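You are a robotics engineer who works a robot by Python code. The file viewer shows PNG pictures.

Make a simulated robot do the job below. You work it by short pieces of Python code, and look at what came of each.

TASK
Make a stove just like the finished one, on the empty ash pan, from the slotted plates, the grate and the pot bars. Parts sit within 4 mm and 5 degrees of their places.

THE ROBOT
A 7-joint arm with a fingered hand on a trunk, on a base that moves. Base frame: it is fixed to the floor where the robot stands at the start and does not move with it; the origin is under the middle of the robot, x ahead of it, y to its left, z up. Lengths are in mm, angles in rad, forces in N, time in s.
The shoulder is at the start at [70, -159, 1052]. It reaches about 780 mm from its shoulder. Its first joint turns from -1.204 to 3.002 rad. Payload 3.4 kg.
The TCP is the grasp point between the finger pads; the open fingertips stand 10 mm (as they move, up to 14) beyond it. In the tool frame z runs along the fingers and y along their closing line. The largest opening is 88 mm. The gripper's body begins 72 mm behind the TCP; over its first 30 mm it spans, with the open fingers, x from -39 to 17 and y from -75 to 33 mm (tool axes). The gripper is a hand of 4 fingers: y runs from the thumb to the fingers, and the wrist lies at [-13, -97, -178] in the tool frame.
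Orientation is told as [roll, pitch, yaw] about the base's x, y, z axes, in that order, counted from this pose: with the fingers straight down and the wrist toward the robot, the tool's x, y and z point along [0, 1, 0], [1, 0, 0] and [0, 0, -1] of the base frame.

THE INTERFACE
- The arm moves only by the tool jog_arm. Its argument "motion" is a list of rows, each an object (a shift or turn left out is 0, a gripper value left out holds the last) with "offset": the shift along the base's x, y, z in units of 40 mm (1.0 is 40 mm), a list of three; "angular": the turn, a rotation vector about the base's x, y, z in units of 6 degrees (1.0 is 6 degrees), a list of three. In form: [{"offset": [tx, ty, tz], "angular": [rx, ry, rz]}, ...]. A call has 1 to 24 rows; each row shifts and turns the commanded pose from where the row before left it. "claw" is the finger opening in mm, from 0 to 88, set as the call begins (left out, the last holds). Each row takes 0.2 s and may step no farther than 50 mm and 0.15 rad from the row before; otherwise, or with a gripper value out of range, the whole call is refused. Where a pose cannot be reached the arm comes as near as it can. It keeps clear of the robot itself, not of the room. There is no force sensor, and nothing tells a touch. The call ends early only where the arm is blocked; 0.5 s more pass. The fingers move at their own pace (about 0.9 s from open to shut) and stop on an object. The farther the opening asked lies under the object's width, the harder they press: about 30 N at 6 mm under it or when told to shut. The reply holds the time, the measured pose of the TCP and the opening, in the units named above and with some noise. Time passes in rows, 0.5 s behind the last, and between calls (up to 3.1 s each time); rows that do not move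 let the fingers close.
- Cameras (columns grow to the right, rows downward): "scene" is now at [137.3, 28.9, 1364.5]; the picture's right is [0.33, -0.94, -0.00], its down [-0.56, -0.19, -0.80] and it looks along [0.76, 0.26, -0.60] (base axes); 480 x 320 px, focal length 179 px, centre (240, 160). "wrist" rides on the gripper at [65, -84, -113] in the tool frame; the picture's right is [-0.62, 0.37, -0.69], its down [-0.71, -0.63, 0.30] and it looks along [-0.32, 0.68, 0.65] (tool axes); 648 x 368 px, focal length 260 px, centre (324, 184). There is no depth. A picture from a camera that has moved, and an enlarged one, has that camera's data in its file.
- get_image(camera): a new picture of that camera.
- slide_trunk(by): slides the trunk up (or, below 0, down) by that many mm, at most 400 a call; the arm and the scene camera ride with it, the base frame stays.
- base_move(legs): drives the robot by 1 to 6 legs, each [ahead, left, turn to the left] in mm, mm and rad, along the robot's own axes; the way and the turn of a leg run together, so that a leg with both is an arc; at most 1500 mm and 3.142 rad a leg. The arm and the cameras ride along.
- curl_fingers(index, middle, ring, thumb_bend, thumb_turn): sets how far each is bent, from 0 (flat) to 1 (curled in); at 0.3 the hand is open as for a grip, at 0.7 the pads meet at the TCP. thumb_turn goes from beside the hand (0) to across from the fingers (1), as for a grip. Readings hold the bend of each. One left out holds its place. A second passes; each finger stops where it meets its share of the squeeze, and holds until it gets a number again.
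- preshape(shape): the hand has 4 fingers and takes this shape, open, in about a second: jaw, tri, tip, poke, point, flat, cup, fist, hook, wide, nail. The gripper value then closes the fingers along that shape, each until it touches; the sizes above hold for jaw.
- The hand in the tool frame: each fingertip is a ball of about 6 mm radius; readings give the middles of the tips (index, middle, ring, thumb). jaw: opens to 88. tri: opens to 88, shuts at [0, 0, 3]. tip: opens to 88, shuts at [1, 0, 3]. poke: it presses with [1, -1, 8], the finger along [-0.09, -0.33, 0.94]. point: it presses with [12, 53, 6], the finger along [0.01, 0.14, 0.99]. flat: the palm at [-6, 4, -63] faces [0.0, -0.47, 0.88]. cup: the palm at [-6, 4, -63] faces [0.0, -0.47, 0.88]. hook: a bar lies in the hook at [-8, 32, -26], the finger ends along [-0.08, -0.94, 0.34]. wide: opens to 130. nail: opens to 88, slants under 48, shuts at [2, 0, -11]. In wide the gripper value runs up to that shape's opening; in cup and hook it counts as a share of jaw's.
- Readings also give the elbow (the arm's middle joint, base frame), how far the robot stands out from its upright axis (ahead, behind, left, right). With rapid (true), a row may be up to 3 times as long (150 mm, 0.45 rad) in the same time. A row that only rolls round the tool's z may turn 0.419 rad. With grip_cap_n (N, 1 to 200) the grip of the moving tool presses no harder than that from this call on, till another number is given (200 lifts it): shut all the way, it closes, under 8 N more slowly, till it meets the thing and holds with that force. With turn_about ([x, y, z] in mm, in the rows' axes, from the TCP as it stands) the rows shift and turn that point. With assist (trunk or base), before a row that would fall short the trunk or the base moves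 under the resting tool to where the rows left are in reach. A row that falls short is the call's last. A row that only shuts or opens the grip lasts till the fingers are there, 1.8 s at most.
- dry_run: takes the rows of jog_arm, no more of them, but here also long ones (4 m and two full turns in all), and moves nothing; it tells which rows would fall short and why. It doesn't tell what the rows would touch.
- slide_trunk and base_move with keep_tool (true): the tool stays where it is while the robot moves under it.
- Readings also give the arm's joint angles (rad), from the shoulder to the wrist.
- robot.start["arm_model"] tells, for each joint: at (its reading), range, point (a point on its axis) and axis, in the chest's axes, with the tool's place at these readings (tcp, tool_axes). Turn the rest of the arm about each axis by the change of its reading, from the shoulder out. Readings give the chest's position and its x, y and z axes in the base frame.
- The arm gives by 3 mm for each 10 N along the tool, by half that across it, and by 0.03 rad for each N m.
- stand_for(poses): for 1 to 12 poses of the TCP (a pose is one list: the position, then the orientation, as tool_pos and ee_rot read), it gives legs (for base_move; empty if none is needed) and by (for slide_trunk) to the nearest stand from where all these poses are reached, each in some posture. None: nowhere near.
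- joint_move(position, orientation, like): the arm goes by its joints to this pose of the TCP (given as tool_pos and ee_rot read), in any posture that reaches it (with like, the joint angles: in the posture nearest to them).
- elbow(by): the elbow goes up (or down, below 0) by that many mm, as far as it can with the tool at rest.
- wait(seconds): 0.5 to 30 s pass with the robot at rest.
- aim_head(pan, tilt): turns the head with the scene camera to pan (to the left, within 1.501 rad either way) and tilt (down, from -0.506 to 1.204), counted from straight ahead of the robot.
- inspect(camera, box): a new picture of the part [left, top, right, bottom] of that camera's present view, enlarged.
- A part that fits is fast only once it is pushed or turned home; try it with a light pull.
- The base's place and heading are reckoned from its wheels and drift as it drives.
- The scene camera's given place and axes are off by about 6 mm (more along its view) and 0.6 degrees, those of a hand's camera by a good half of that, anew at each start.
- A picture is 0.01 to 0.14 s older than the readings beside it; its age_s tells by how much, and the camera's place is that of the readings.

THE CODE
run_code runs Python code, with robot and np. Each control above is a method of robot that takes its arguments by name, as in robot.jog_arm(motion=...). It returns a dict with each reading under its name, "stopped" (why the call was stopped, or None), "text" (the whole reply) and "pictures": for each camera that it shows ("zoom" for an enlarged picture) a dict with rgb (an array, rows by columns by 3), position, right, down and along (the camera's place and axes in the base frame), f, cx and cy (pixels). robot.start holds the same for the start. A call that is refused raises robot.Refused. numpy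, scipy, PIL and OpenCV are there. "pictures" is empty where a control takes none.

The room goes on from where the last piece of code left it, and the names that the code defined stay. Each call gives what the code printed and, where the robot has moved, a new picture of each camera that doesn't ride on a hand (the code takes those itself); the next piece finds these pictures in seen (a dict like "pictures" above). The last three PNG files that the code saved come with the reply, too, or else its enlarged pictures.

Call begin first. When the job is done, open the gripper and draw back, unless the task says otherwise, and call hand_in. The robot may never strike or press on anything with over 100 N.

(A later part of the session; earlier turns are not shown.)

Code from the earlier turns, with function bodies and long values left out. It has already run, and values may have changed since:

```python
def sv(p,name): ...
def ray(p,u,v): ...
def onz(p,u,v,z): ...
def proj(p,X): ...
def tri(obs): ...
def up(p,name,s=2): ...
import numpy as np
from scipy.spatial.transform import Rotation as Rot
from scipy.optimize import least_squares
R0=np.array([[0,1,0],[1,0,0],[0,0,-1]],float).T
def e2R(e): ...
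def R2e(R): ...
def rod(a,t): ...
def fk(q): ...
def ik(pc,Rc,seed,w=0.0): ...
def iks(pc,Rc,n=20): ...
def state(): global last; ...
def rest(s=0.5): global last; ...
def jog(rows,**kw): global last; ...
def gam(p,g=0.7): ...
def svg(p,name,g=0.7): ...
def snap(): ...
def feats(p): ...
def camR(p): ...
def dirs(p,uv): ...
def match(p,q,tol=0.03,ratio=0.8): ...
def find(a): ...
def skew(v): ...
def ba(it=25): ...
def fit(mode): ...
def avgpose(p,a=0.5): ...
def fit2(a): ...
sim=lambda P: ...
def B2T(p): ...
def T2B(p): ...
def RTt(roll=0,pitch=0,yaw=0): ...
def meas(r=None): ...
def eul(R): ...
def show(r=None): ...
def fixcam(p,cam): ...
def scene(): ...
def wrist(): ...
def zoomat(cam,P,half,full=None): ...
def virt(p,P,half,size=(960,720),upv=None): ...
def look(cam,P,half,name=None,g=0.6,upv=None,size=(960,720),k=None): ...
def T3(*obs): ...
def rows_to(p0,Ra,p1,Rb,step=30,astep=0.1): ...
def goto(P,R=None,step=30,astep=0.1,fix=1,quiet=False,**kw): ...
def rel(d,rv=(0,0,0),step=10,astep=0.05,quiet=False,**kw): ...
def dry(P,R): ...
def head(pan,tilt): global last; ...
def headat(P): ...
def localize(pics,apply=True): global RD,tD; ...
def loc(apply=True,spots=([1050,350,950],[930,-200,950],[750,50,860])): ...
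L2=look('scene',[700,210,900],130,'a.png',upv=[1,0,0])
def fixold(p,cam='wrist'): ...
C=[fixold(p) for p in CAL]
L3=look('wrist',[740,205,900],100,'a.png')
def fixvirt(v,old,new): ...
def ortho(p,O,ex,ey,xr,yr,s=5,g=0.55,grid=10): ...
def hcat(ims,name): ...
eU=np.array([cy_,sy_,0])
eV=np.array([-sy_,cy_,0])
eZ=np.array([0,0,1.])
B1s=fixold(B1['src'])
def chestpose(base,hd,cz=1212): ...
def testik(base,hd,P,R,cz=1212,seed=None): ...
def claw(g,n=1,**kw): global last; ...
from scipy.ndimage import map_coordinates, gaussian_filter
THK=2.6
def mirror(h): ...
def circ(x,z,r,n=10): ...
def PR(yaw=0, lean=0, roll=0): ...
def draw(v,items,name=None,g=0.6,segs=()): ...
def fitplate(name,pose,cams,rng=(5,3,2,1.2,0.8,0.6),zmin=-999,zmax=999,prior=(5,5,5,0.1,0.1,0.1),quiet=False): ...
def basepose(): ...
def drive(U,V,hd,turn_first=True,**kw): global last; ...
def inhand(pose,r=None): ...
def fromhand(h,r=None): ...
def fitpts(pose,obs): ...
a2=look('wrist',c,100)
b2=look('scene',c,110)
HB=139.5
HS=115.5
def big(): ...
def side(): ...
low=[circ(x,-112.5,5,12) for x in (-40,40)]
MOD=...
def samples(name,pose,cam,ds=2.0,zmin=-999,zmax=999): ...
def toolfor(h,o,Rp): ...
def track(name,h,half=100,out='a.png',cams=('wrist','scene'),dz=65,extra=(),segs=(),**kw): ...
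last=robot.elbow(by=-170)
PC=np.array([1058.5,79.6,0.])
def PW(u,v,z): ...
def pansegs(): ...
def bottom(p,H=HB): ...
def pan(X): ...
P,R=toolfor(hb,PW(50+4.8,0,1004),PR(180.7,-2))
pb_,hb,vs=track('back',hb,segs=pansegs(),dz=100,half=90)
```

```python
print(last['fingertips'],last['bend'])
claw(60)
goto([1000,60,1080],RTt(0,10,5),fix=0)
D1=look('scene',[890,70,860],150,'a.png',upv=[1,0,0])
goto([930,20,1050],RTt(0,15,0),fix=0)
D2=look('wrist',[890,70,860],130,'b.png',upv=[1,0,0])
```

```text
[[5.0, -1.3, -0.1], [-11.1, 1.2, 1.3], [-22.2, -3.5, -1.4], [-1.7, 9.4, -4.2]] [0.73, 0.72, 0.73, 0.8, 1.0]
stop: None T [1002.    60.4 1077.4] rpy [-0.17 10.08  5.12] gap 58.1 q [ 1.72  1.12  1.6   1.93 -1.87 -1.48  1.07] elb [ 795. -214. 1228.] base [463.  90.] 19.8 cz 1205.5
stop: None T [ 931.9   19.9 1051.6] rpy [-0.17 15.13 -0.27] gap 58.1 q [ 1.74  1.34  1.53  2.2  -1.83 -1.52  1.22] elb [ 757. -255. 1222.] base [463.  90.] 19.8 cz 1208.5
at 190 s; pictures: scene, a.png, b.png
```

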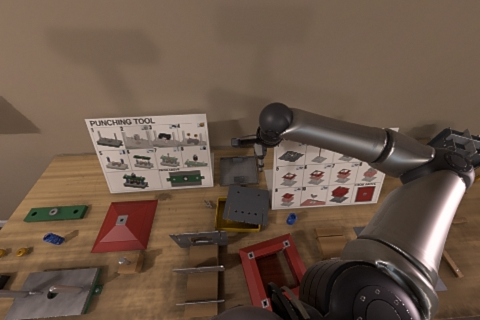

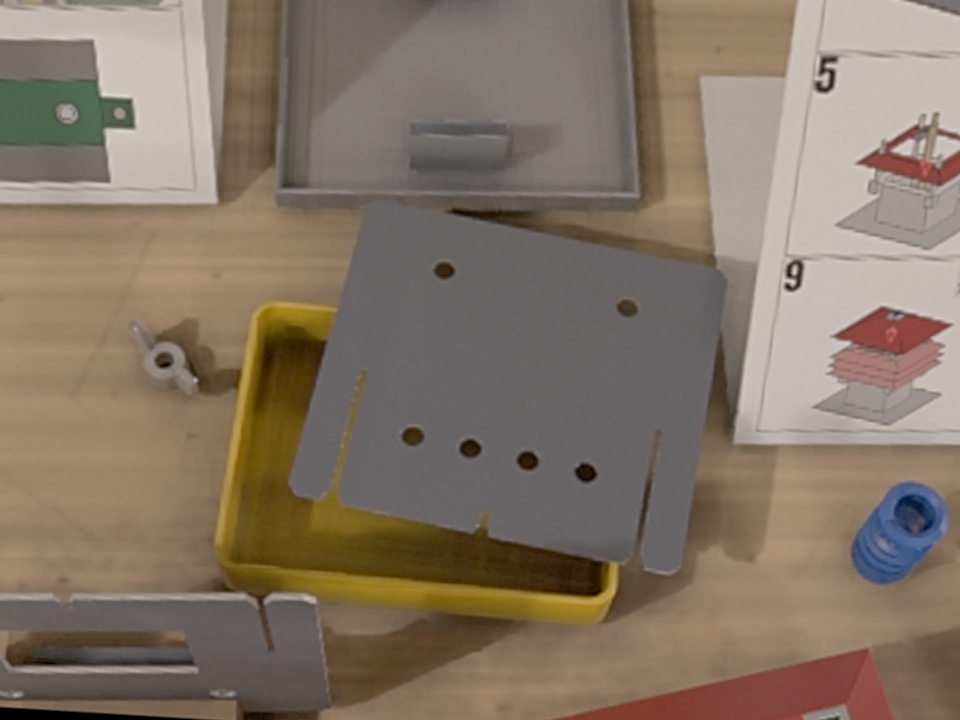

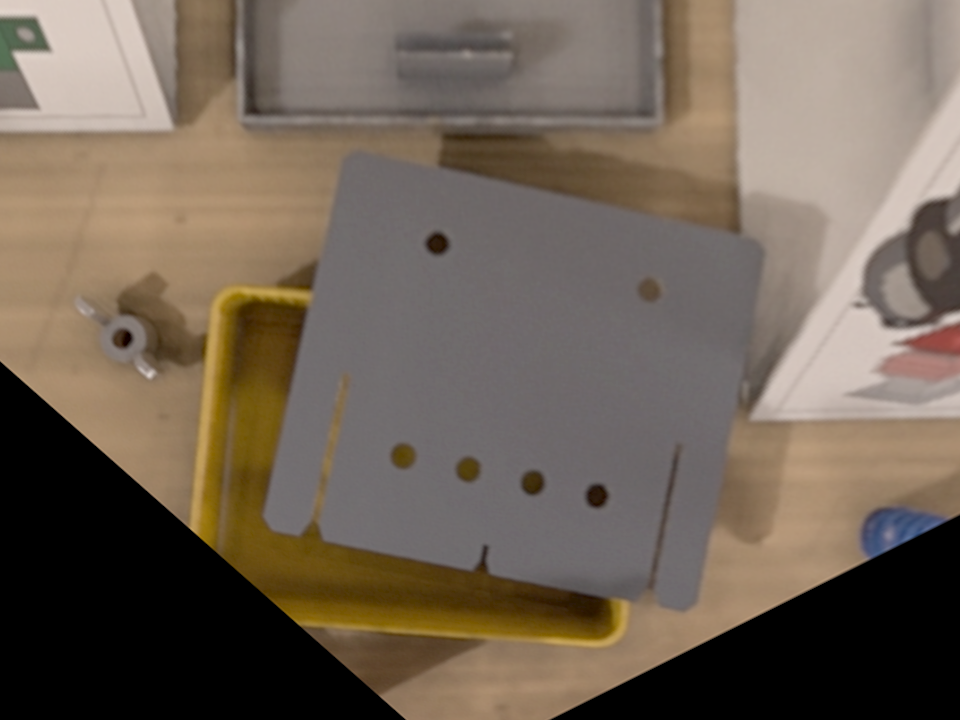

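```python
Rf=np.array([[0,0,1],[0,1,0],[-1,0,0.]]).T
Rf=np.array([[0,0,-1],[0,-1,0],[-1,0,0.]]).T   # normal (ledge side) down, top toward the robot
print(np.linalg.det(Rf))
ob=[]
for v,ptsv in ((D1,[(413,436),(470,448),(528,460),(585,472),(444,270),(627,308)]),(D2,[(403,456),(468,469),(532,482),(597,495),(437,243),(649,290)])):
    for m,uv in zip([(-36,-35.3),(-12,-35.3),(12,-35.3),(36,-35.3),(-40,-112.5),(40,-112.5)],ptsv): ob.append((v,m,uv))
pf=fitpts((np.array([815,60,860.]),Rf),ob); pf=fitplate('back',pf,[D1,D2],rng=(2,1,.6)); print(pf[1])
for m in [(-80,0),(80,0),(-80,-139.5),(80,-139.5),(0,-100)]: print(m,(pf[0]+pf[1]@[0,*m]).round(1))
print('tray FL',T3((D1,262,305),(D2,225,289)),'NR',T3((D1,612,590),(D2,620,640)))
print('tray rim now',[onz(D1,*uv,857).round() for uv in [(255,303),(335,307),(215,560),(618,598),(620,560)]])
print('tray rim before',[onz(C[3],*uv,857).round() for uv in [(93,159),(176,118),(238,200),(172,249)]])
goto([880,60,1200],RTt(0,0,50),fix=0,quiet=True)
goto([860,80,1230],Rot.from_euler('y',30,degrees=True).as_matrix()@RTt(0,0,90),fix=0)
def curl(i=None,m=None,r=None,t=None,tt=None):
    global last
    kw={k:float(v) for k,v in dict(index=i,middle=m,ring=r,thumb_bend=t,thumb_turn=tt).items() if v is not None}
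    last=robot.curl_fingers(**kw); return last
ims=[]
for f_,t_ in [(0.3,0.3),(0.4,0.7),(0.45,0.8),(0.45,0.9),(0.3,1.0),(0.55,0.78)]:
    r=curl(f_,f_,f_,t_,1.0); print(f_,t_,r['bend'],r['fingertips'])
    p,R=meas(); z=zoomat('scene',p-40*R[:,2],110)
    ims.append(ortho(z,p+3*R[:,0],-R[:,1],-R[:,2],(-70,70),(-20,110),s=4))
hcat(ims[:3],'a.png'); hcat(ims[3:],'b.png')
```

```text
1.0
pts res [-1. -0. -0. -0. -1.  0.  0.  1. -1. -0. -0.  0. -0. -1.  0. -0.  1. -0.
  0. -0. -1.  0.  1.  0.]
back top [813.6  69.6 859.8] yaw,lean,roll [  43.18   89.64 -124.98] n [456, 456] med 0.25
[[ 0.005 -0.205 -0.979]
 [ 0.004 -0.979  0.205]
 [-1.    -0.005 -0.004]]
(-80, 0) [830.  147.9 860.2]
(80, 0) [797.2  -8.7 859.4]
(-80, -139.5) [966.6 119.3 860.7]
(80, -139.5) [933.7 -37.3 859.9]
(0, -100) [911.5  49.1 860.1]
tray FL (array([915.6, 162. , 856. ]), [array([0.4, 0.2]), array([-0.6, -0.2])]) NR (array([790. ,  19.4, 863.5]), [array([-1.9,  0.4]), array([ 2.2, -0.3])])
tray rim now [array([916., 165., 857.]), array([915., 131., 857.]), array([802., 174., 857.]), array([789.,  15., 857.]), array([805.,  14., 857.])]
tray rim before [array([819., 158., 857.]), array([934., 161., 857.]), array([937.,   8., 857.]), array([822.,   4., 857.])]
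stop: None T [ 863.6   78.8 1230.2] rpy [30.08  0.17 89.86] gap 58.1 q [ 1.8   1.14  1.82  1.72 -0.66 -1.61 -0.23] elb [ 791. -220. 1252.] base [463.  90.] 19.8 cz 1210.0
0.3 0.3 [0.33, 0.3, 0.3, 0.33, 0.97] [[5.3, 47.3, 2.9], [-9.5, 49.2, 2.9], [-23.4, 49.8, 1.5], [0.2, -51.6, 1.1]]
0.4 0.7 [0.39, 0.4, 0.4, 0.7, 1.0] [[5.5, 40.0, 3.2], [-8.1, 39.2, 2.8], [-22.5, 39.4, 1.3], [-1.0, -7.4, 1.7]]
0.45 0.8 [0.45, 0.45, 0.45, 0.8, 1.0] [[4.4, 34.5, 3.0], [-9.6, 32.5, 2.4], [-23.1, 34.4, 0.5], [3.4, 9.2, -4.5]]
0.45 0.9 [0.45, 0.45, 0.45, 1.0, 0.68] [[4.4, 34.5, 3.0], [-9.6, 32.5, 2.4], [-23.1, 34.4, 0.5], [13.9, 20.0, -14.7]]
0.3 1.0 [0.31, 0.3, 0.3, 1.0, 0.33] [[4.8, 47.4, 2.6], [-8.9, 50.7, 4.4], [-22.3, 49.6, 0.4], [25.0, 31.8, -32.8]]
0.55 0.78 [0.4, 0.55, 0.55, 0.91, 0.35] [[5.2, 37.7, 5.2], [-9.3, 23.9, 2.7], [-22.6, 22.6, 0.1], [43.1, 7.5, -13.8]]
at 202 s; pictures: scene, a.png, b.png
```

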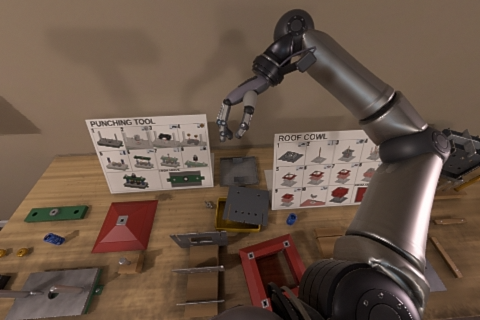

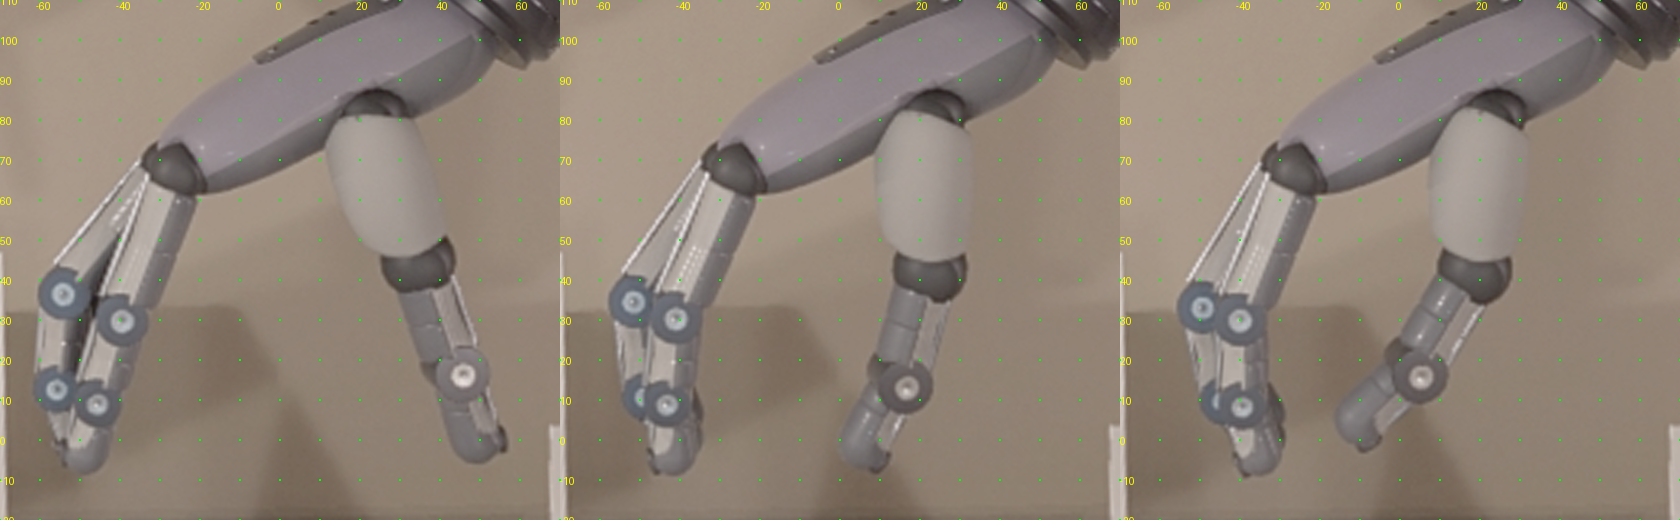

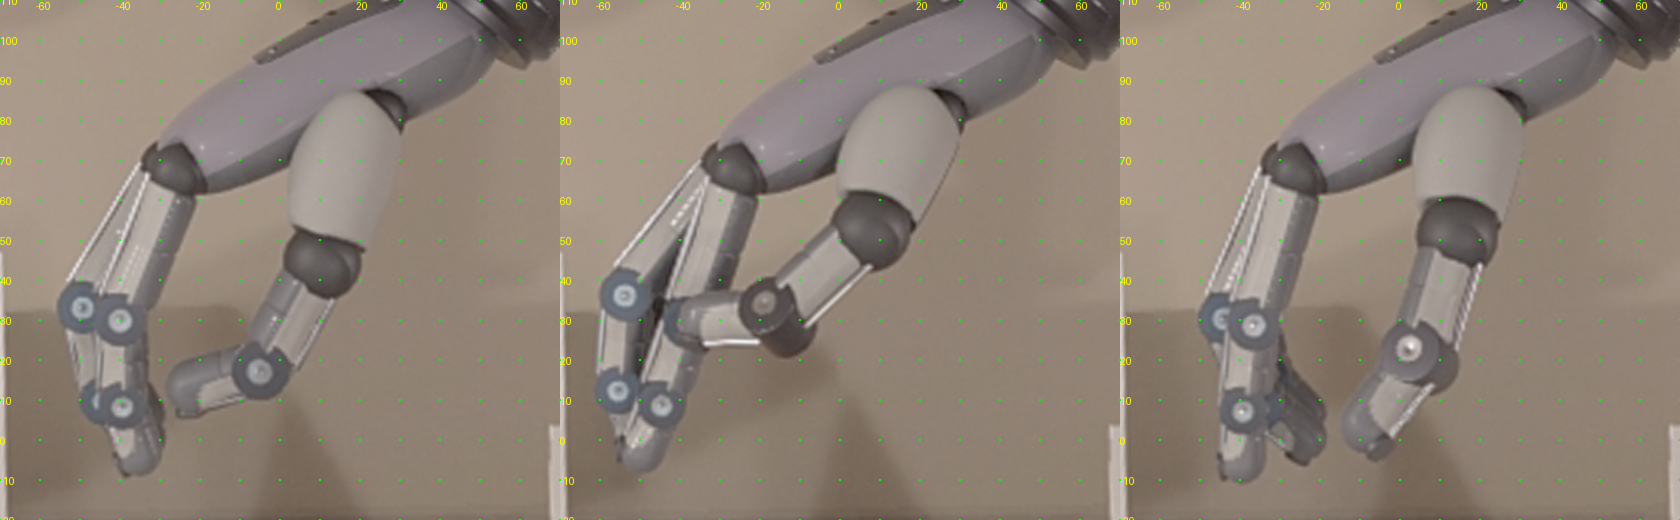

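```python
def shape(s):
    global last
    last=robot.preshape(shape=s); return last
r=shape('tri'); print(r['fingertips'],r['bend'])
r=claw(30); print(r['fingertips'],r['bend'])
goto([880,100,1180],RTt(0,0,30),fix=0)
drive(300,170,5)
headat([800,150,900]); loc()
Rg=RTt(0,0,0.7)
goto([752,207,1060],Rg,fix=0); goto([752,207,995],Rg)
a=look('wrist',[752,207,905],100); b=look('scene',[752,207,905],110)
pd_=fitplate('door',(np.array([752,207.3,968.]),PR(0.7)),[a,b],zmin=-115)
hcat([draw(v,[('door',pd_,(0,255,0))]) for v in (a,b)],'a.png')
```

```text
[[7.0, 48.7, 2.4], [-7.6, 49.1, 2.7], [-21.0, -6.0, -41.8], [3.2, -47.7, 1.9]] [0.3, 0.31, 0.92, 0.33, 0.95]
[[7.1, 19.1, 4.2], [-7.2, 18.8, 2.7], [-20.2, -6.2, -46.8], [-0.4, -17.8, 2.3]] [0.58, 0.58, 0.96, 0.58, 1.0]
stop: None T [ 878.5  101.7 1181.7] rpy [ 0.11  0.06 29.92] gap 27.4 q [ 1.97  1.22  1.74  2.35 -1.62 -1.49  0.98] elb [ 771. -235. 1267.] base [463.  90.] 19.8 cz 1214.6
stop: None T [ 703.5   72.1 1181.6] rpy [-0.06  0.   15.43] gap 27.4 q [ 1.97  1.22  1.74  2.35 -1.62 -1.5   0.98] elb [ 516. -226. 1267.] base [296. 167.] 5.6 cz 1214.6
localize: dyaw -0.29 deg, d -1.7 -1.4; inliers 407 of 696, med 0.44
stop: None T [ 753.7  207.6 1060.3] rpy [-0.23 -0.11  0.64] gap 27.4 q [ 1.76  0.6   1.48  2.12 -2.08 -1.53  1.62] elb [ 633.  -99. 1255.] base [295. 169.] 5.3 cz 1211.1
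stop: None T [750.6 206.9 992.4] rpy [-0.11  0.52  1.1 ] gap 27.4 q [ 1.61  0.59  1.37  2.11 -2.28 -1.45  1.69] elb [ 638.  -95. 1224.] base [295. 169.] 5.3 cz 1219.5
door top [750.4 208.  970.6] yaw,lean,roll [ 0.67  0.53 -0.14] n [403, 384] med 0.18
at 216 s; pictures: scene, a.png
```

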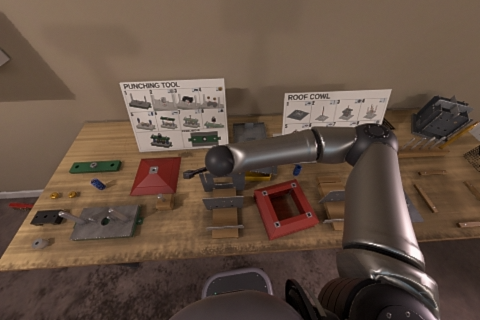

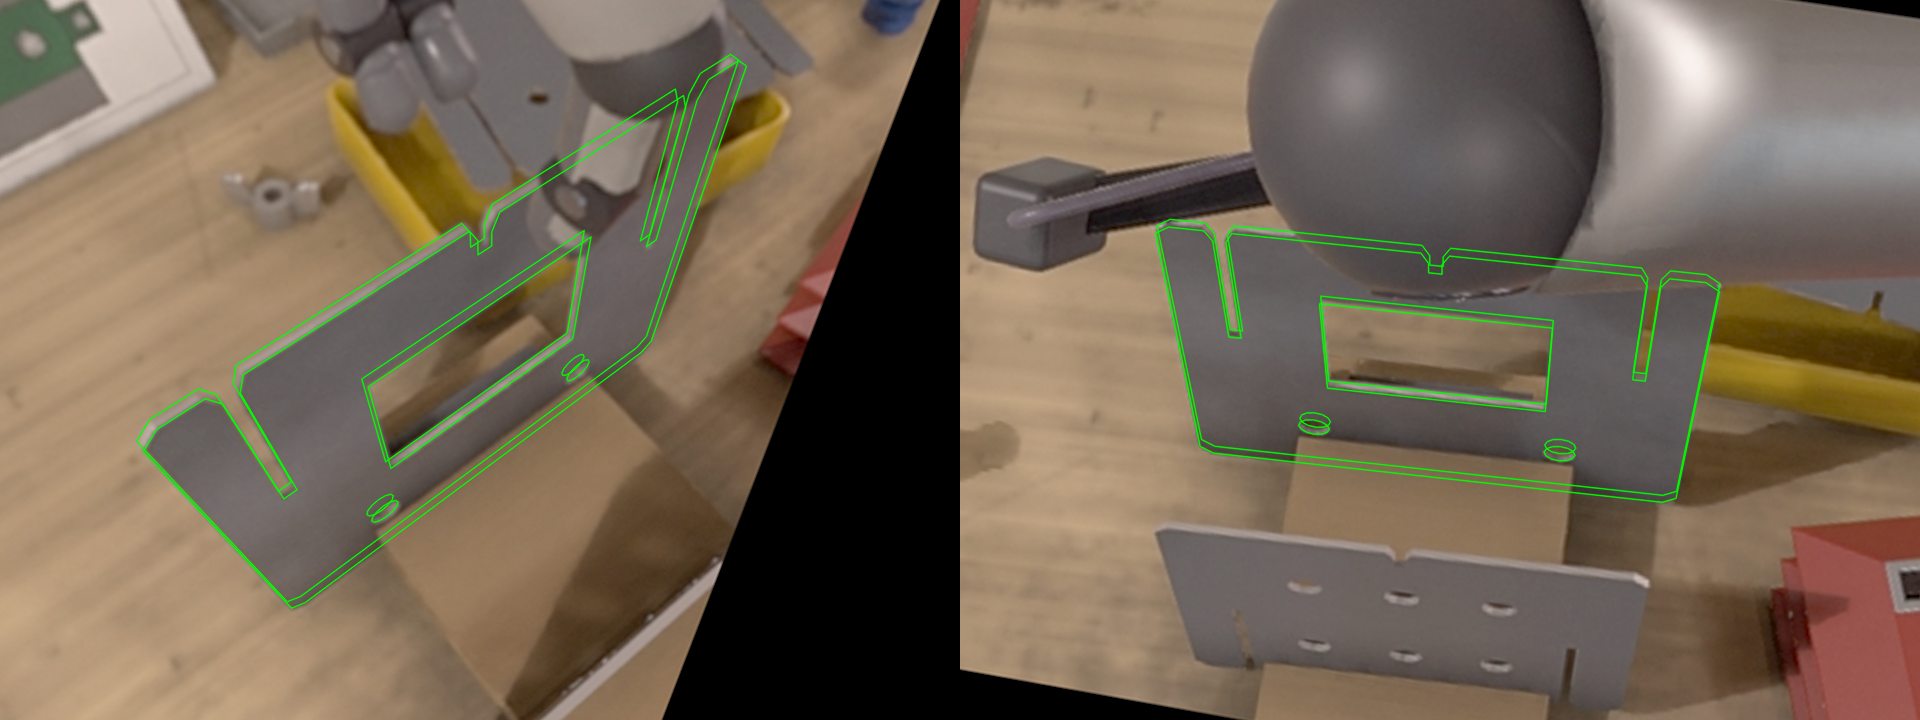

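```python
goto([750.5,207.8,951],Rg,step=12)
r=claw(12); r=claw(0,3,grip_cap_n=14); print(r['finger_gap'],r['fingertips'],r['bend'])
hd=inhand(pd_)
pd_,hd,vs=track('door',hd,zmin=-115,out=None)
rel([0,0,8],step=4)
for k in range(3):
    pd_,hd,vs=track('door',hd,zmin=-115); r=rest(5); print(r['finger_gap'],r['fingertips'],r['bend'])
```

```text
stop: None T [750.3 208.4 950.2] rpy [ 0.29 -0.4   0.58] gap 27.4 q [ 1.56  0.57  1.29  2.09 -2.39 -1.41  1.76] elb [ 637.  -88. 1201.] base [295. 169.] 5.3 cz 1210.1
0.0 [[7.0, 4.3, 2.4], [-9.6, 5.3, 2.7], [-20.7, -4.0, -54.1], [1.1, -3.8, 1.4]] [0.7, 0.7, 1.0, 0.7, 1.0]
door top [747.6 206.4 970.9] yaw,lean,roll [ 0.15 -0.48  0.35] n [393, 196] med 0.19
  in hand [ -1.5  -2.3 -22.5] [-0.4 -0.1  0.1]
stop: None T [749.7 208.3 958.8] rpy [ 0.29 -0.4   0.58] gap 0.0 q [ 1.58  0.57  1.31  2.11 -2.36 -1.42  1.75] elb [ 639.  -90. 1204.] base [295. 169.] 5.3 cz 1210.1
door top [746.4 206.4 979.7] yaw,lean,roll [-0.07 -1.53 -0.39] n [394, 199] med 0.18
  in hand [ -1.8  -3.2 -20.9] [-0.6 -1.1 -0.7]
0.0 [[8.5, 4.1, 3.5], [-9.8, 4.0, 3.4], [-21.0, -4.6, -54.9], [-0.3, -4.9, 2.7]] [0.7, 0.71, 1.0, 0.7, 1.0]
door top [745.4 206.6 979.2] yaw,lean,roll [ 0.57 -1.91  0.77] n [391, 219] med 0.18
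  in hand [ -1.5  -4.2 -20.4] [-0.  -1.5  0.4]
0.0 [[8.3, 2.2, 2.8], [-9.8, 4.0, 3.4], [-21.0, -4.6, -54.9], [-0.8, -6.2, 1.9]] [0.71, 0.71, 1.0, 0.7, 1.0]
door top [745.2 206.1 979. ] yaw,lean,roll [ 0.79 -2.12  1.24] n [398, 223] med 0.18
  in hand [ -2.   -4.3 -20.2] [ 0.2 -1.7  0.9]
0.0 [[6.4, 3.7, 2.8], [-9.8, 4.0, 3.4], [-21.0, -4.6, -54.9], [-0.9, -5.0, 1.9]] [0.71, 0.71, 1.0, 0.7, 1.0]
at 238 s; pictures: scene, a.png
```

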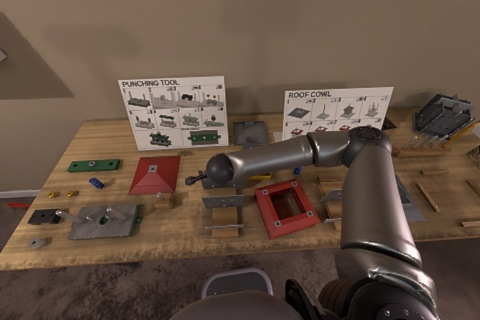

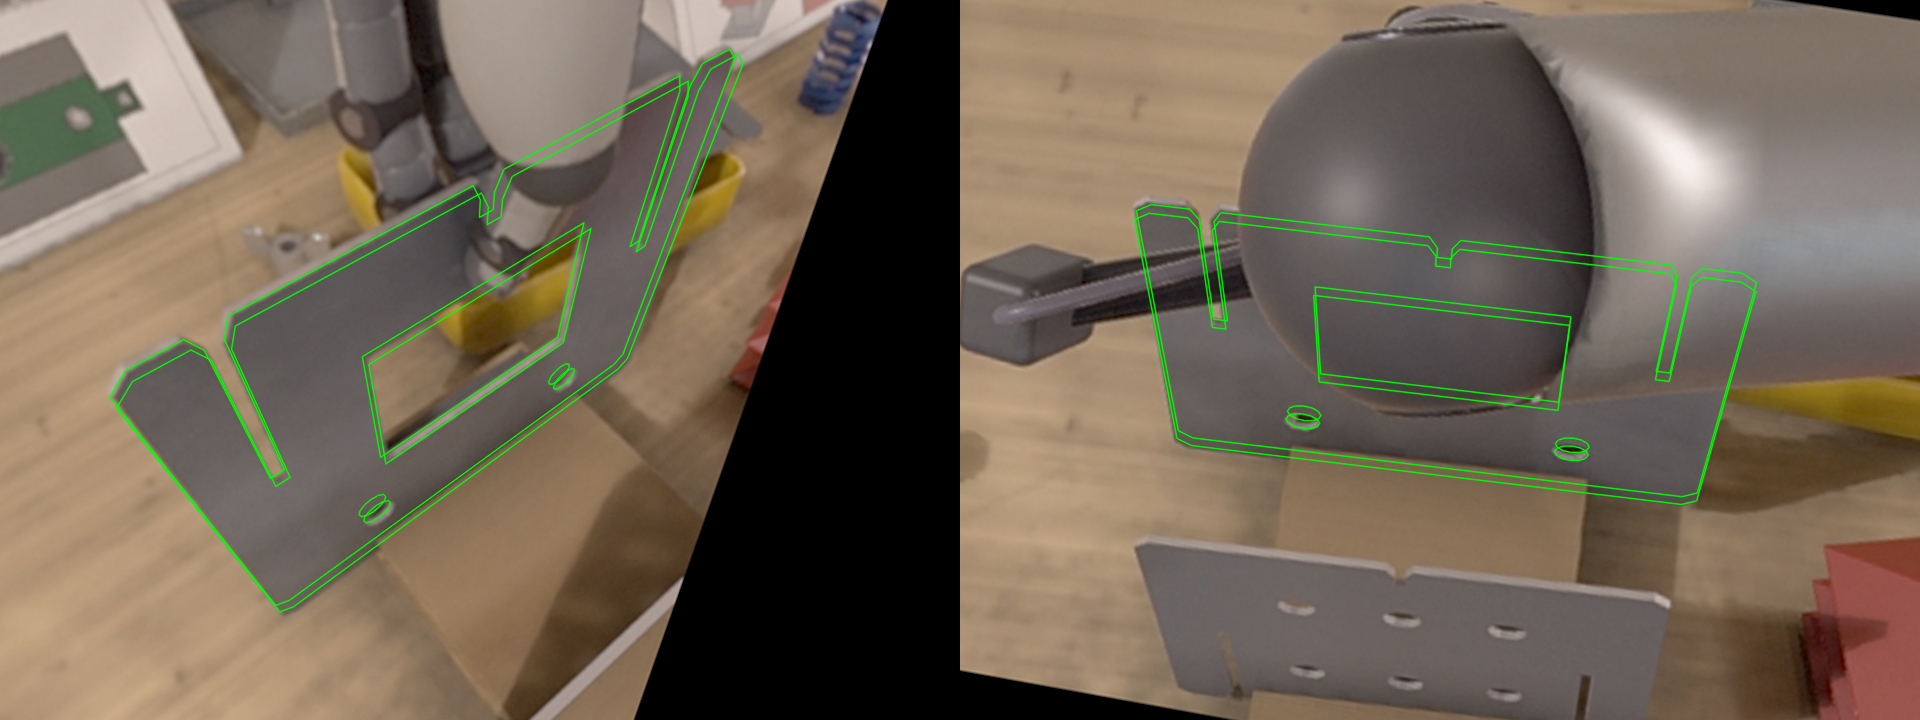

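```python
rel([0,0,10],step=4)
for k in range(8):
    pd_,hd,vs=track('door',hd,zmin=-135,cams=('wrist',),rng=(6,4,2,1,.6))
    r=jog([dict(offset=[0,0.2,0])]*2+[dict(offset=[0,-0.2,0])]*2); r=rest(6); print(r['t'],r['finger_gap'],r['fingertips'],r['bend'])
    if np.array(r['fingertips'])[3,1]>3: print('lost'); break
pd_,hd,vs=track('door',hd,zmin=-135)
```

```text
stop: None T [747.8 209.2 969.1] rpy [ 0.4  -0.52  0.64] gap 0.0 q [ 1.6   0.58  1.33  2.12 -2.33 -1.44  1.74] elb [ 639.  -92. 1206.] base [295. 169.] 5.3 cz 1206.1
door top [746.3 206.4 988.3] yaw,lean,roll [-0.6  -1.09  0.87] n [415] med 0.13
  in hand [ -2.6  -1.3 -19.2] [-1.2 -0.6  0.5]
246.5 0.0 [[6.4, 3.7, 2.8], [-9.8, 4.0, 3.4], [-21.0, -4.6, -54.9], [-1.9, -5.5, 1.5]] [0.71, 0.7, 1.0, 0.7, 1.0]
door top [746.5 206.  986.4] yaw,lean,roll [-0.1  -1.19  1.32] n [421] med 0.19
  in hand [ -3.1  -1.2 -19.3] [-0.7 -0.7  0.9]
253.9 0.0 [[6.2, 4.8, 3.4], [-7.4, 4.0, 2.4], [-21.0, -4.6, -54.9], [-0.3, -4.9, 2.3]] [0.7, 0.7, 1.0, 0.71, 1.0]
door top [747.5 206.1 986.7] yaw,lean,roll [-0.58 -0.85  2.01] n [422] med 0.11
  in hand [ -1.7  -0.9 -19.2] [-1.2 -0.3  1.6]
261.1 0.0 [[7.7, 4.0, 3.4], [-9.6, 4.4, 2.3], [-21.0, -4.6, -54.9], [-1.0, -5.5, 2.7]] [0.7, 0.71, 1.0, 0.7, 1.0]
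door top [749.5 205.3 986.7] yaw,lean,roll [-0.63 -0.51  3.55] n [415] med 0.13
  in hand [ -2.8  -1.  -18.1] [-1.3 -0.2  3.4]
268.4 0.0 [[7.8, 5.0, 2.8], [-5.7, 4.3, 2.5], [-21.0, -4.6, -54.9], [0.4, -5.1, 2.3]] [0.7, 0.7, 1.0, 0.7, 1.0]
door top [750.2 207.8 985.3] yaw,lean,roll [-0.6   0.29  3.19] n [414] med 0.13
  in hand [ -1.5  -0.7 -17.3] [-1.1  0.6  2.8]
275.7 0.0 [[6.8, 4.5, 3.0], [-8.8, 4.6, 2.8], [-21.0, -4.6, -54.9], [-1.5, -5.6, 1.7]] [0.7, 0.7, 1.0, 0.7, 1.0]
door top [749.  206.3 985.5] yaw,lean,roll [-0.5  -0.18  2.94] n [421] med 0.11
  in hand [ -3.2  -1.1 -17.4] [-1.1  0.3  2.5]
283.0 0.0 [[5.9, 3.5, 3.2], [-8.9, 4.2, 2.7], [-21.0, -4.6, -54.9], [-1.5, -5.6, 1.7]] [0.7, 0.71, 1.0, 0.7, 1.0]
door top [749.  206.4 985. ] yaw,lean,roll [-0.67 -0.27  2.94] n [425] med 0.14
  in hand [ -2.6  -0.6 -16.9] [-1.2 -0.   2.7]
290.3 0.0 [[5.9, 3.5, 3.2], [-8.9, 4.2, 2.7], [-21.0, -4.6, -54.9], [-1.5, -5.6, 1.7]] [0.7, 0.71, 1.0, 0.7, 1.0]
door top [749.4 205.1 987.7] yaw,lean,roll [-0.6  -0.1   2.38] n [422] med 0.12
  in hand [ -3.1  -0.3 -17.1] [-1.2  0.2  2.1]
297.5 0.0 [[6.5, 3.7, 2.8], [-8.9, 4.2, 2.7], [-21.0, -4.6, -54.9], [-1.3, -4.9, 2.4]] [0.71, 0.71, 1.0, 0.7, 1.0]
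door top [748.9 206.6 987. ] yaw,lean,roll [0.55 0.07 3.11] n [423, 277] med 0.14
  in hand [ -3.2  -0.8 -17.4] [0.1 0.4 2.9]
at 298 s; pictures: scene, a.png
```

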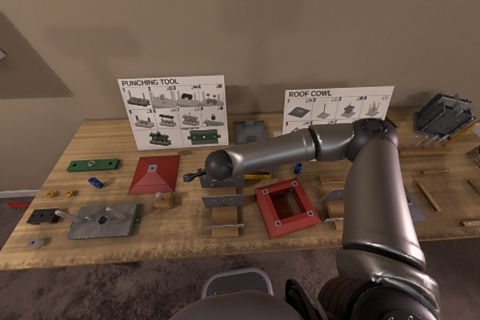

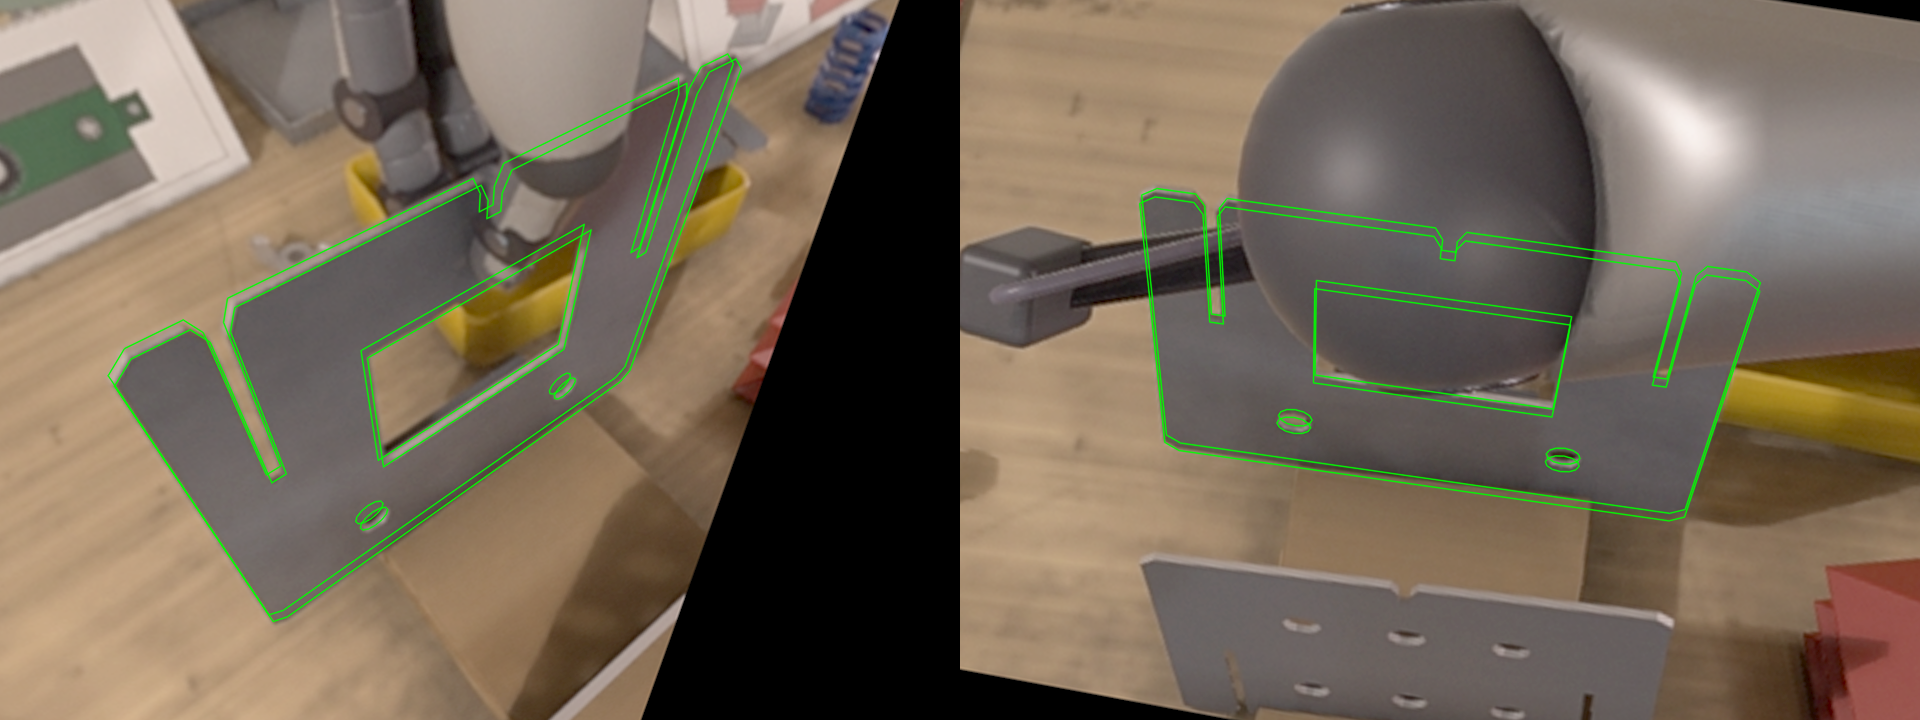

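```python
print('bottom',bottom(pd_))
P,R=toolfor(hd,[749.8,207.5,987],PR(0.7)); goto(P,R,step=3,astep=0.02)
pd_,hd,vs=track('door',hd,zmin=-135,out=None); print('bottom',bottom(pd_))
rel([0,0,-9],step=3)
pd_,hd,vs=track('door',hd,zmin=-115,out=None); print('bottom',bottom(pd_))
rel([0,0,968.5-pd_[0][2]],step=3)
pd_,hd,vs=track('door',hd,zmin=-115); print('bottom',bottom(pd_))
```

```text
bottom [748.681 214.179 847.672]
stop: None T [751.6 208.5 969.1] rpy [-3.04 -0.34  0.81] gap 0.0 q [ 1.68  0.53  1.26  2.09 -2.27 -1.43  1.74] elb [ 645.  -77. 1226.] base [295. 169.] 5.3 cz 1206.2
door top [749.9 206.3 987.7] yaw,lean,roll [0.64 0.41 1.44] n [419, 266] med 0.14
  in hand [ -3.1  -1.6 -18.4] [-0.1  0.8  4.5]
bottom [748.881 209.753 848.223]
stop: None T [750.3 209.9 960.7] rpy [-3.04 -0.34  0.93] gap 0.0 q [ 1.67  0.52  1.25  2.09 -2.29 -1.42  1.76] elb [ 643.  -74. 1223.] base [295. 169.] 5.3 cz 1206.2
door top [747.8 207.9 978.3] yaw,lean,roll [ 0.4  -1.02  1.92] n [396, 244] med 0.18
  in hand [ -2.8  -2.4 -17.5] [-0.6 -0.6  5. ]
bottom [750.245 212.625 838.93 ]
stop: None T [751.1 209.8 951.4] rpy [-2.86 -0.34  1.04] gap 0.0 q [ 1.66  0.51  1.23  2.08 -2.31 -1.41  1.77] elb [ 645.  -75. 1217.] base [295. 169.] 5.3 cz 1206.2
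door top [747.4 208.7 968.8] yaw,lean,roll [ 0.79 -1.4   0.83] n [397, 197] med 0.18
  in hand [ -1.9  -3.6 -17.4] [-0.3 -1.   3.7]
bottom [750.772 210.743 829.395]
at 301 s; pictures: scene, a.png
```

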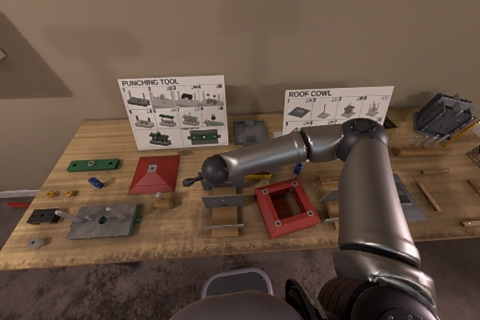

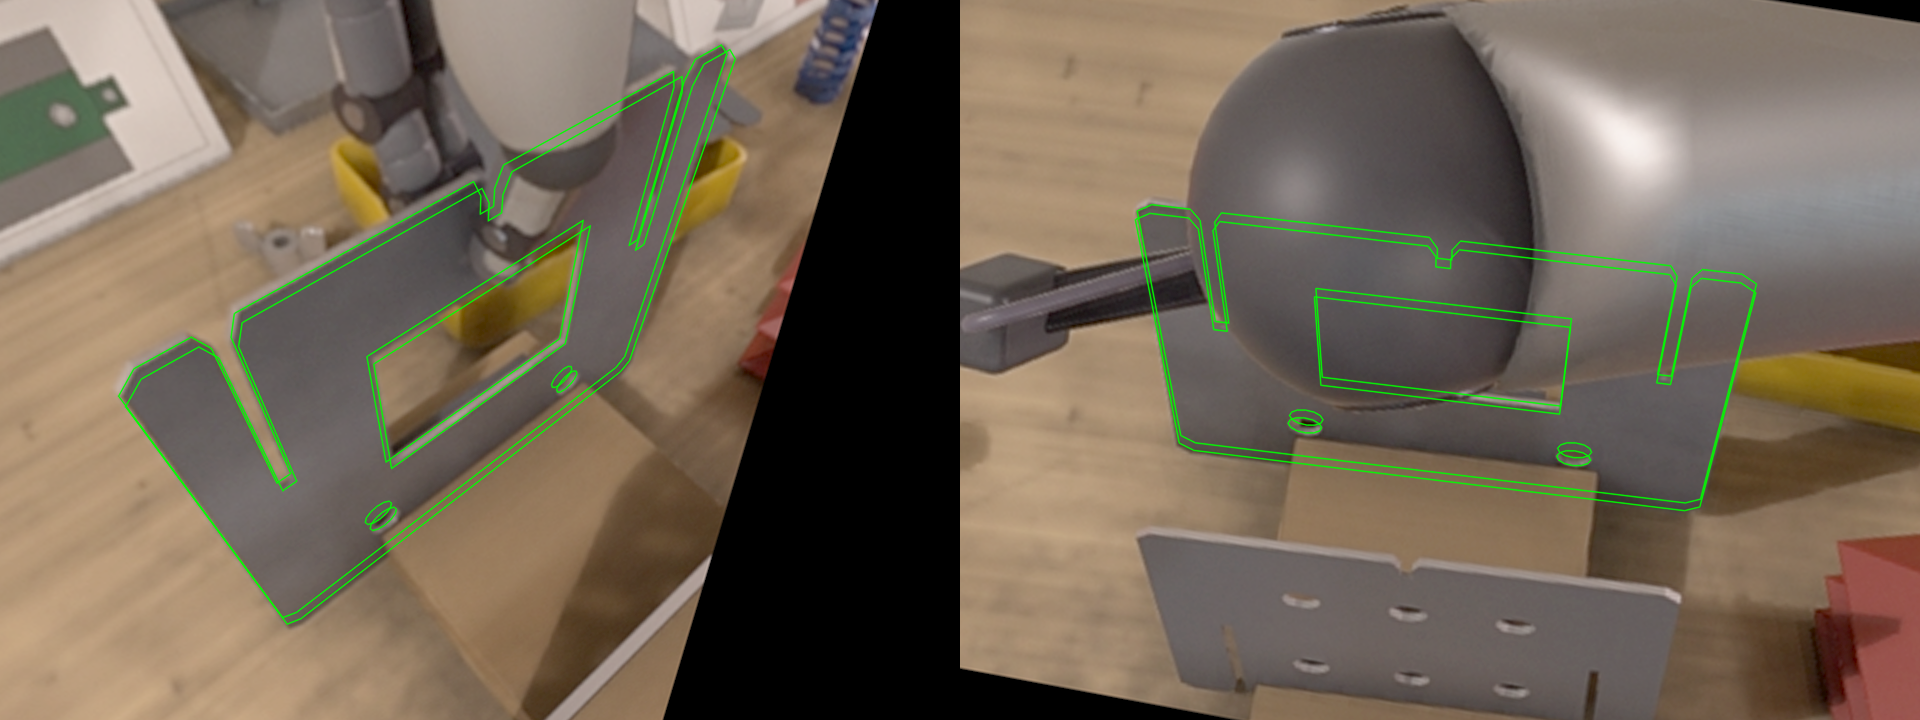

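```python
rel([0,0,-1],quiet=True); claw(30,2); goto([750,208,1000],Rg)
def samples(name,pose,cam,ds=2.0,zmin=-999,zmax=999):
    o,R=pose; c=R.T@(cam['position']-o); s=np.sign(c[0]); P=[];Tn=[];Nn=[]
    for lp in MOD[name]:
        lp=np.array(lp,float)
        for a,b in zip(lp,np.roll(lp,-1,0)):
            L=np.linalg.norm(b-a)
            if L<1: continue
            t=(b-a)/L; nrm=np.array([t[1],-t[0]]); k=np.arange(1.5,L-1.4,ds) if L>6 else np.array([L/2])
            q=a+k[:,None]*t; q=q[(q[:,1]>=zmin)&(q[:,1]<=zmax)]
            if not len(q): continue
            vis=nrm@(c[1:]-(a+b)/2)>0; upw=(R@[0,*nrm])[2]>0.45
            P.append(np.c_[np.full(len(q),(-s if (vis and not upw) else s)*THK/2),q]); Tn.append(np.tile([0,*t],(len(q),1))); Nn.append(np.tile([0,*nrm],(len(q),1)))
    return np.vstack(P),np.vstack(Tn),np.vstack(Nn)
def fitplate(name,pose,cams,rng=(5,3,2,1.2,0.8,0.6),zmin=-999,zmax=999,prior=(5,5,5,0.1,0.1,0.1),quiet=False,mask=None):
    o,R=np.array(pose[0],float),pose[1].copy(); o0,R0_=o.copy(),R.copy(); cams=[c.get('src',c) for c in cams]
    ims=[np.stack([gaussian_filter(gam(c,0.6)[...,k].astype(float),0.7) for k in range(3)],-1) for c in cams]
    for rg in rng:
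        obs=[]
        for c,im in zip(cams,ims):
            P,Tn,Nn=samples(name,(o,R),c,zmin=zmin,zmax=zmax); X=o+P@R.T; uv=proj(c,X); t=proj(c,X+Tn@R.T)-uv; t/=np.linalg.norm(t,axis=1)[:,None]; n=np.c_[t[:,1],-t[:,0]]
            n*=np.sign(((proj(c,X+Nn@R.T)-uv)*n).sum(1))[:,None]
            sc=c['f']/((X-c['position'])@c['along']); H,W=im.shape[:2]
            ok=(uv[:,0]>4)&(uv[:,0]<W-4)&(uv[:,1]>4)&(uv[:,1]<H-4); m=max(1.5,rg*np.median(sc)); ks=np.arange(-m,m+.01,0.25)
            if mask is not None: ok&=mask(c,P,X)
            def prof(off):
                Q=uv[:,None,:]+n[:,None,:]*(ks[None,:,None]+off)-.5
                return np.mean([np.stack([map_coordinates(im[...,k],[Q[...,1]+t[:,None,1]*a,Q[...,0]+t[:,None,0]*a],order=1,mode='nearest') for k in range(3)],-1) for a in (-1.5,0,1.5)],0)
            def cd(d): dc=d-d.mean(-1,keepdims=True); return np.sqrt(0.15*(d**2).sum(-1)+3*(dc**2).sum(-1))
            uf=proj(c,X-4*Nn@R.T)-.5; fc=np.median(np.stack([map_coordinates(im[...,k],[uf[ok,1],uf[ok,0]],order=1,mode='nearest') for k in range(3)],-1),0)
            pa,pb=prof(.6),prof(-.6); G=cd(pa-pb)*(cd(prof(1.5)-fc)>cd(prof(-1.5)-fc))*np.exp(-.5*(cd(prof(-2.5)-fc)/16)**2)
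            j=(G*np.exp(-.5*(ks/m)**2)).argmax(1); gm=G[np.arange(len(j)),j]; ok&=(gm>1.2)&(j>0)&(j<len(ks)-1)
            obs.append((c,P[ok],n[ok],uv[ok]+n[ok]*ks[j[ok]][:,None],sc[ok],np.minimum(gm[ok]/5,1)))
        def f(x,pr=True):
            Rn=R@Rot.from_rotvec(x[3:]).as_matrix(); on=o+x[:3]
            r=[w*((proj(c,on+P@Rn.T)-q)*n).sum(1)/sc for c,P,n,q,sc,w in obs]
            if pr: r.append(0.3*np.r_[R0_.T@(on-o0),Rot.from_matrix(R0_.T@Rn).as_rotvec()]/np.array(prior))
            return np.concatenate(r)
        x=least_squares(f,np.zeros(6),loss='cauchy',f_scale=max(0.25,rg/4),x_scale=[1,1,1,.01,.01,.01]).x
        res=f(x,False); R=R@Rot.from_rotvec(x[3:]).as_matrix(); o=o+x[:3]
    if not quiet: print(name,'top',o.round(1),'yaw,lean,roll',Rot.from_matrix(R).as_euler('ZYX',degrees=True).round(2),'n',[len(a[1]) for a in obs],'med',np.median(np.abs(res)).round(2))
    return o,R
a=look('wrist',[750,208,905],100); b=look('scene',[750,208,905],110)
p1=fitplate('door',(np.array([750,208,968.]),PR(0.7)),[a,b],zmin=-70)
p2=fitplate('door',(np.array([752,207,968.]),PR(0.7)),[L3,L2,B1s],zmin=-70)
hcat([ortho(v,p[0]-p[1][:,0]*1.3,p[1][:,1],p[1][:,2],(-90,90),(-150,10)) for v,p in ((b,p1),(a,p1))],'a.png')
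p3=fitplate('back',pf,[D1,D2]); hcat([ortho(v,p3[0]-p3[1][:,0]*1.3,p3[1][:,1],p3[1][:,2],(-90,90),(-150,10)) for v in (D1,D2)],'b.png')
```

```text
stop: None T [750.8 208.  998.4] rpy [-0.34 -0.4   0.53] gap 30.4 q [ 1.75  0.57  1.29  2.13 -2.2  -1.42  1.74] elb [ 638.  -89. 1243.] base [295. 169.] 5.3 cz 1206.4
door top [749.4 208.4 970.9] yaw,lean,roll [ 0.74 -0.52  0.  ] n [271, 282] med 0.19
door top [752.5 207.8 969.1] yaw,lean,roll [ 0.74  1.24 -0.06] n [292, 312, 258] med 0.25
back top [813.7  69.6 859.9] yaw,lean,roll [ 74.61  89.57 -93.55] n [456, 456] med 0.25
at 306 s; pictures: scene, a.png, b.png
```

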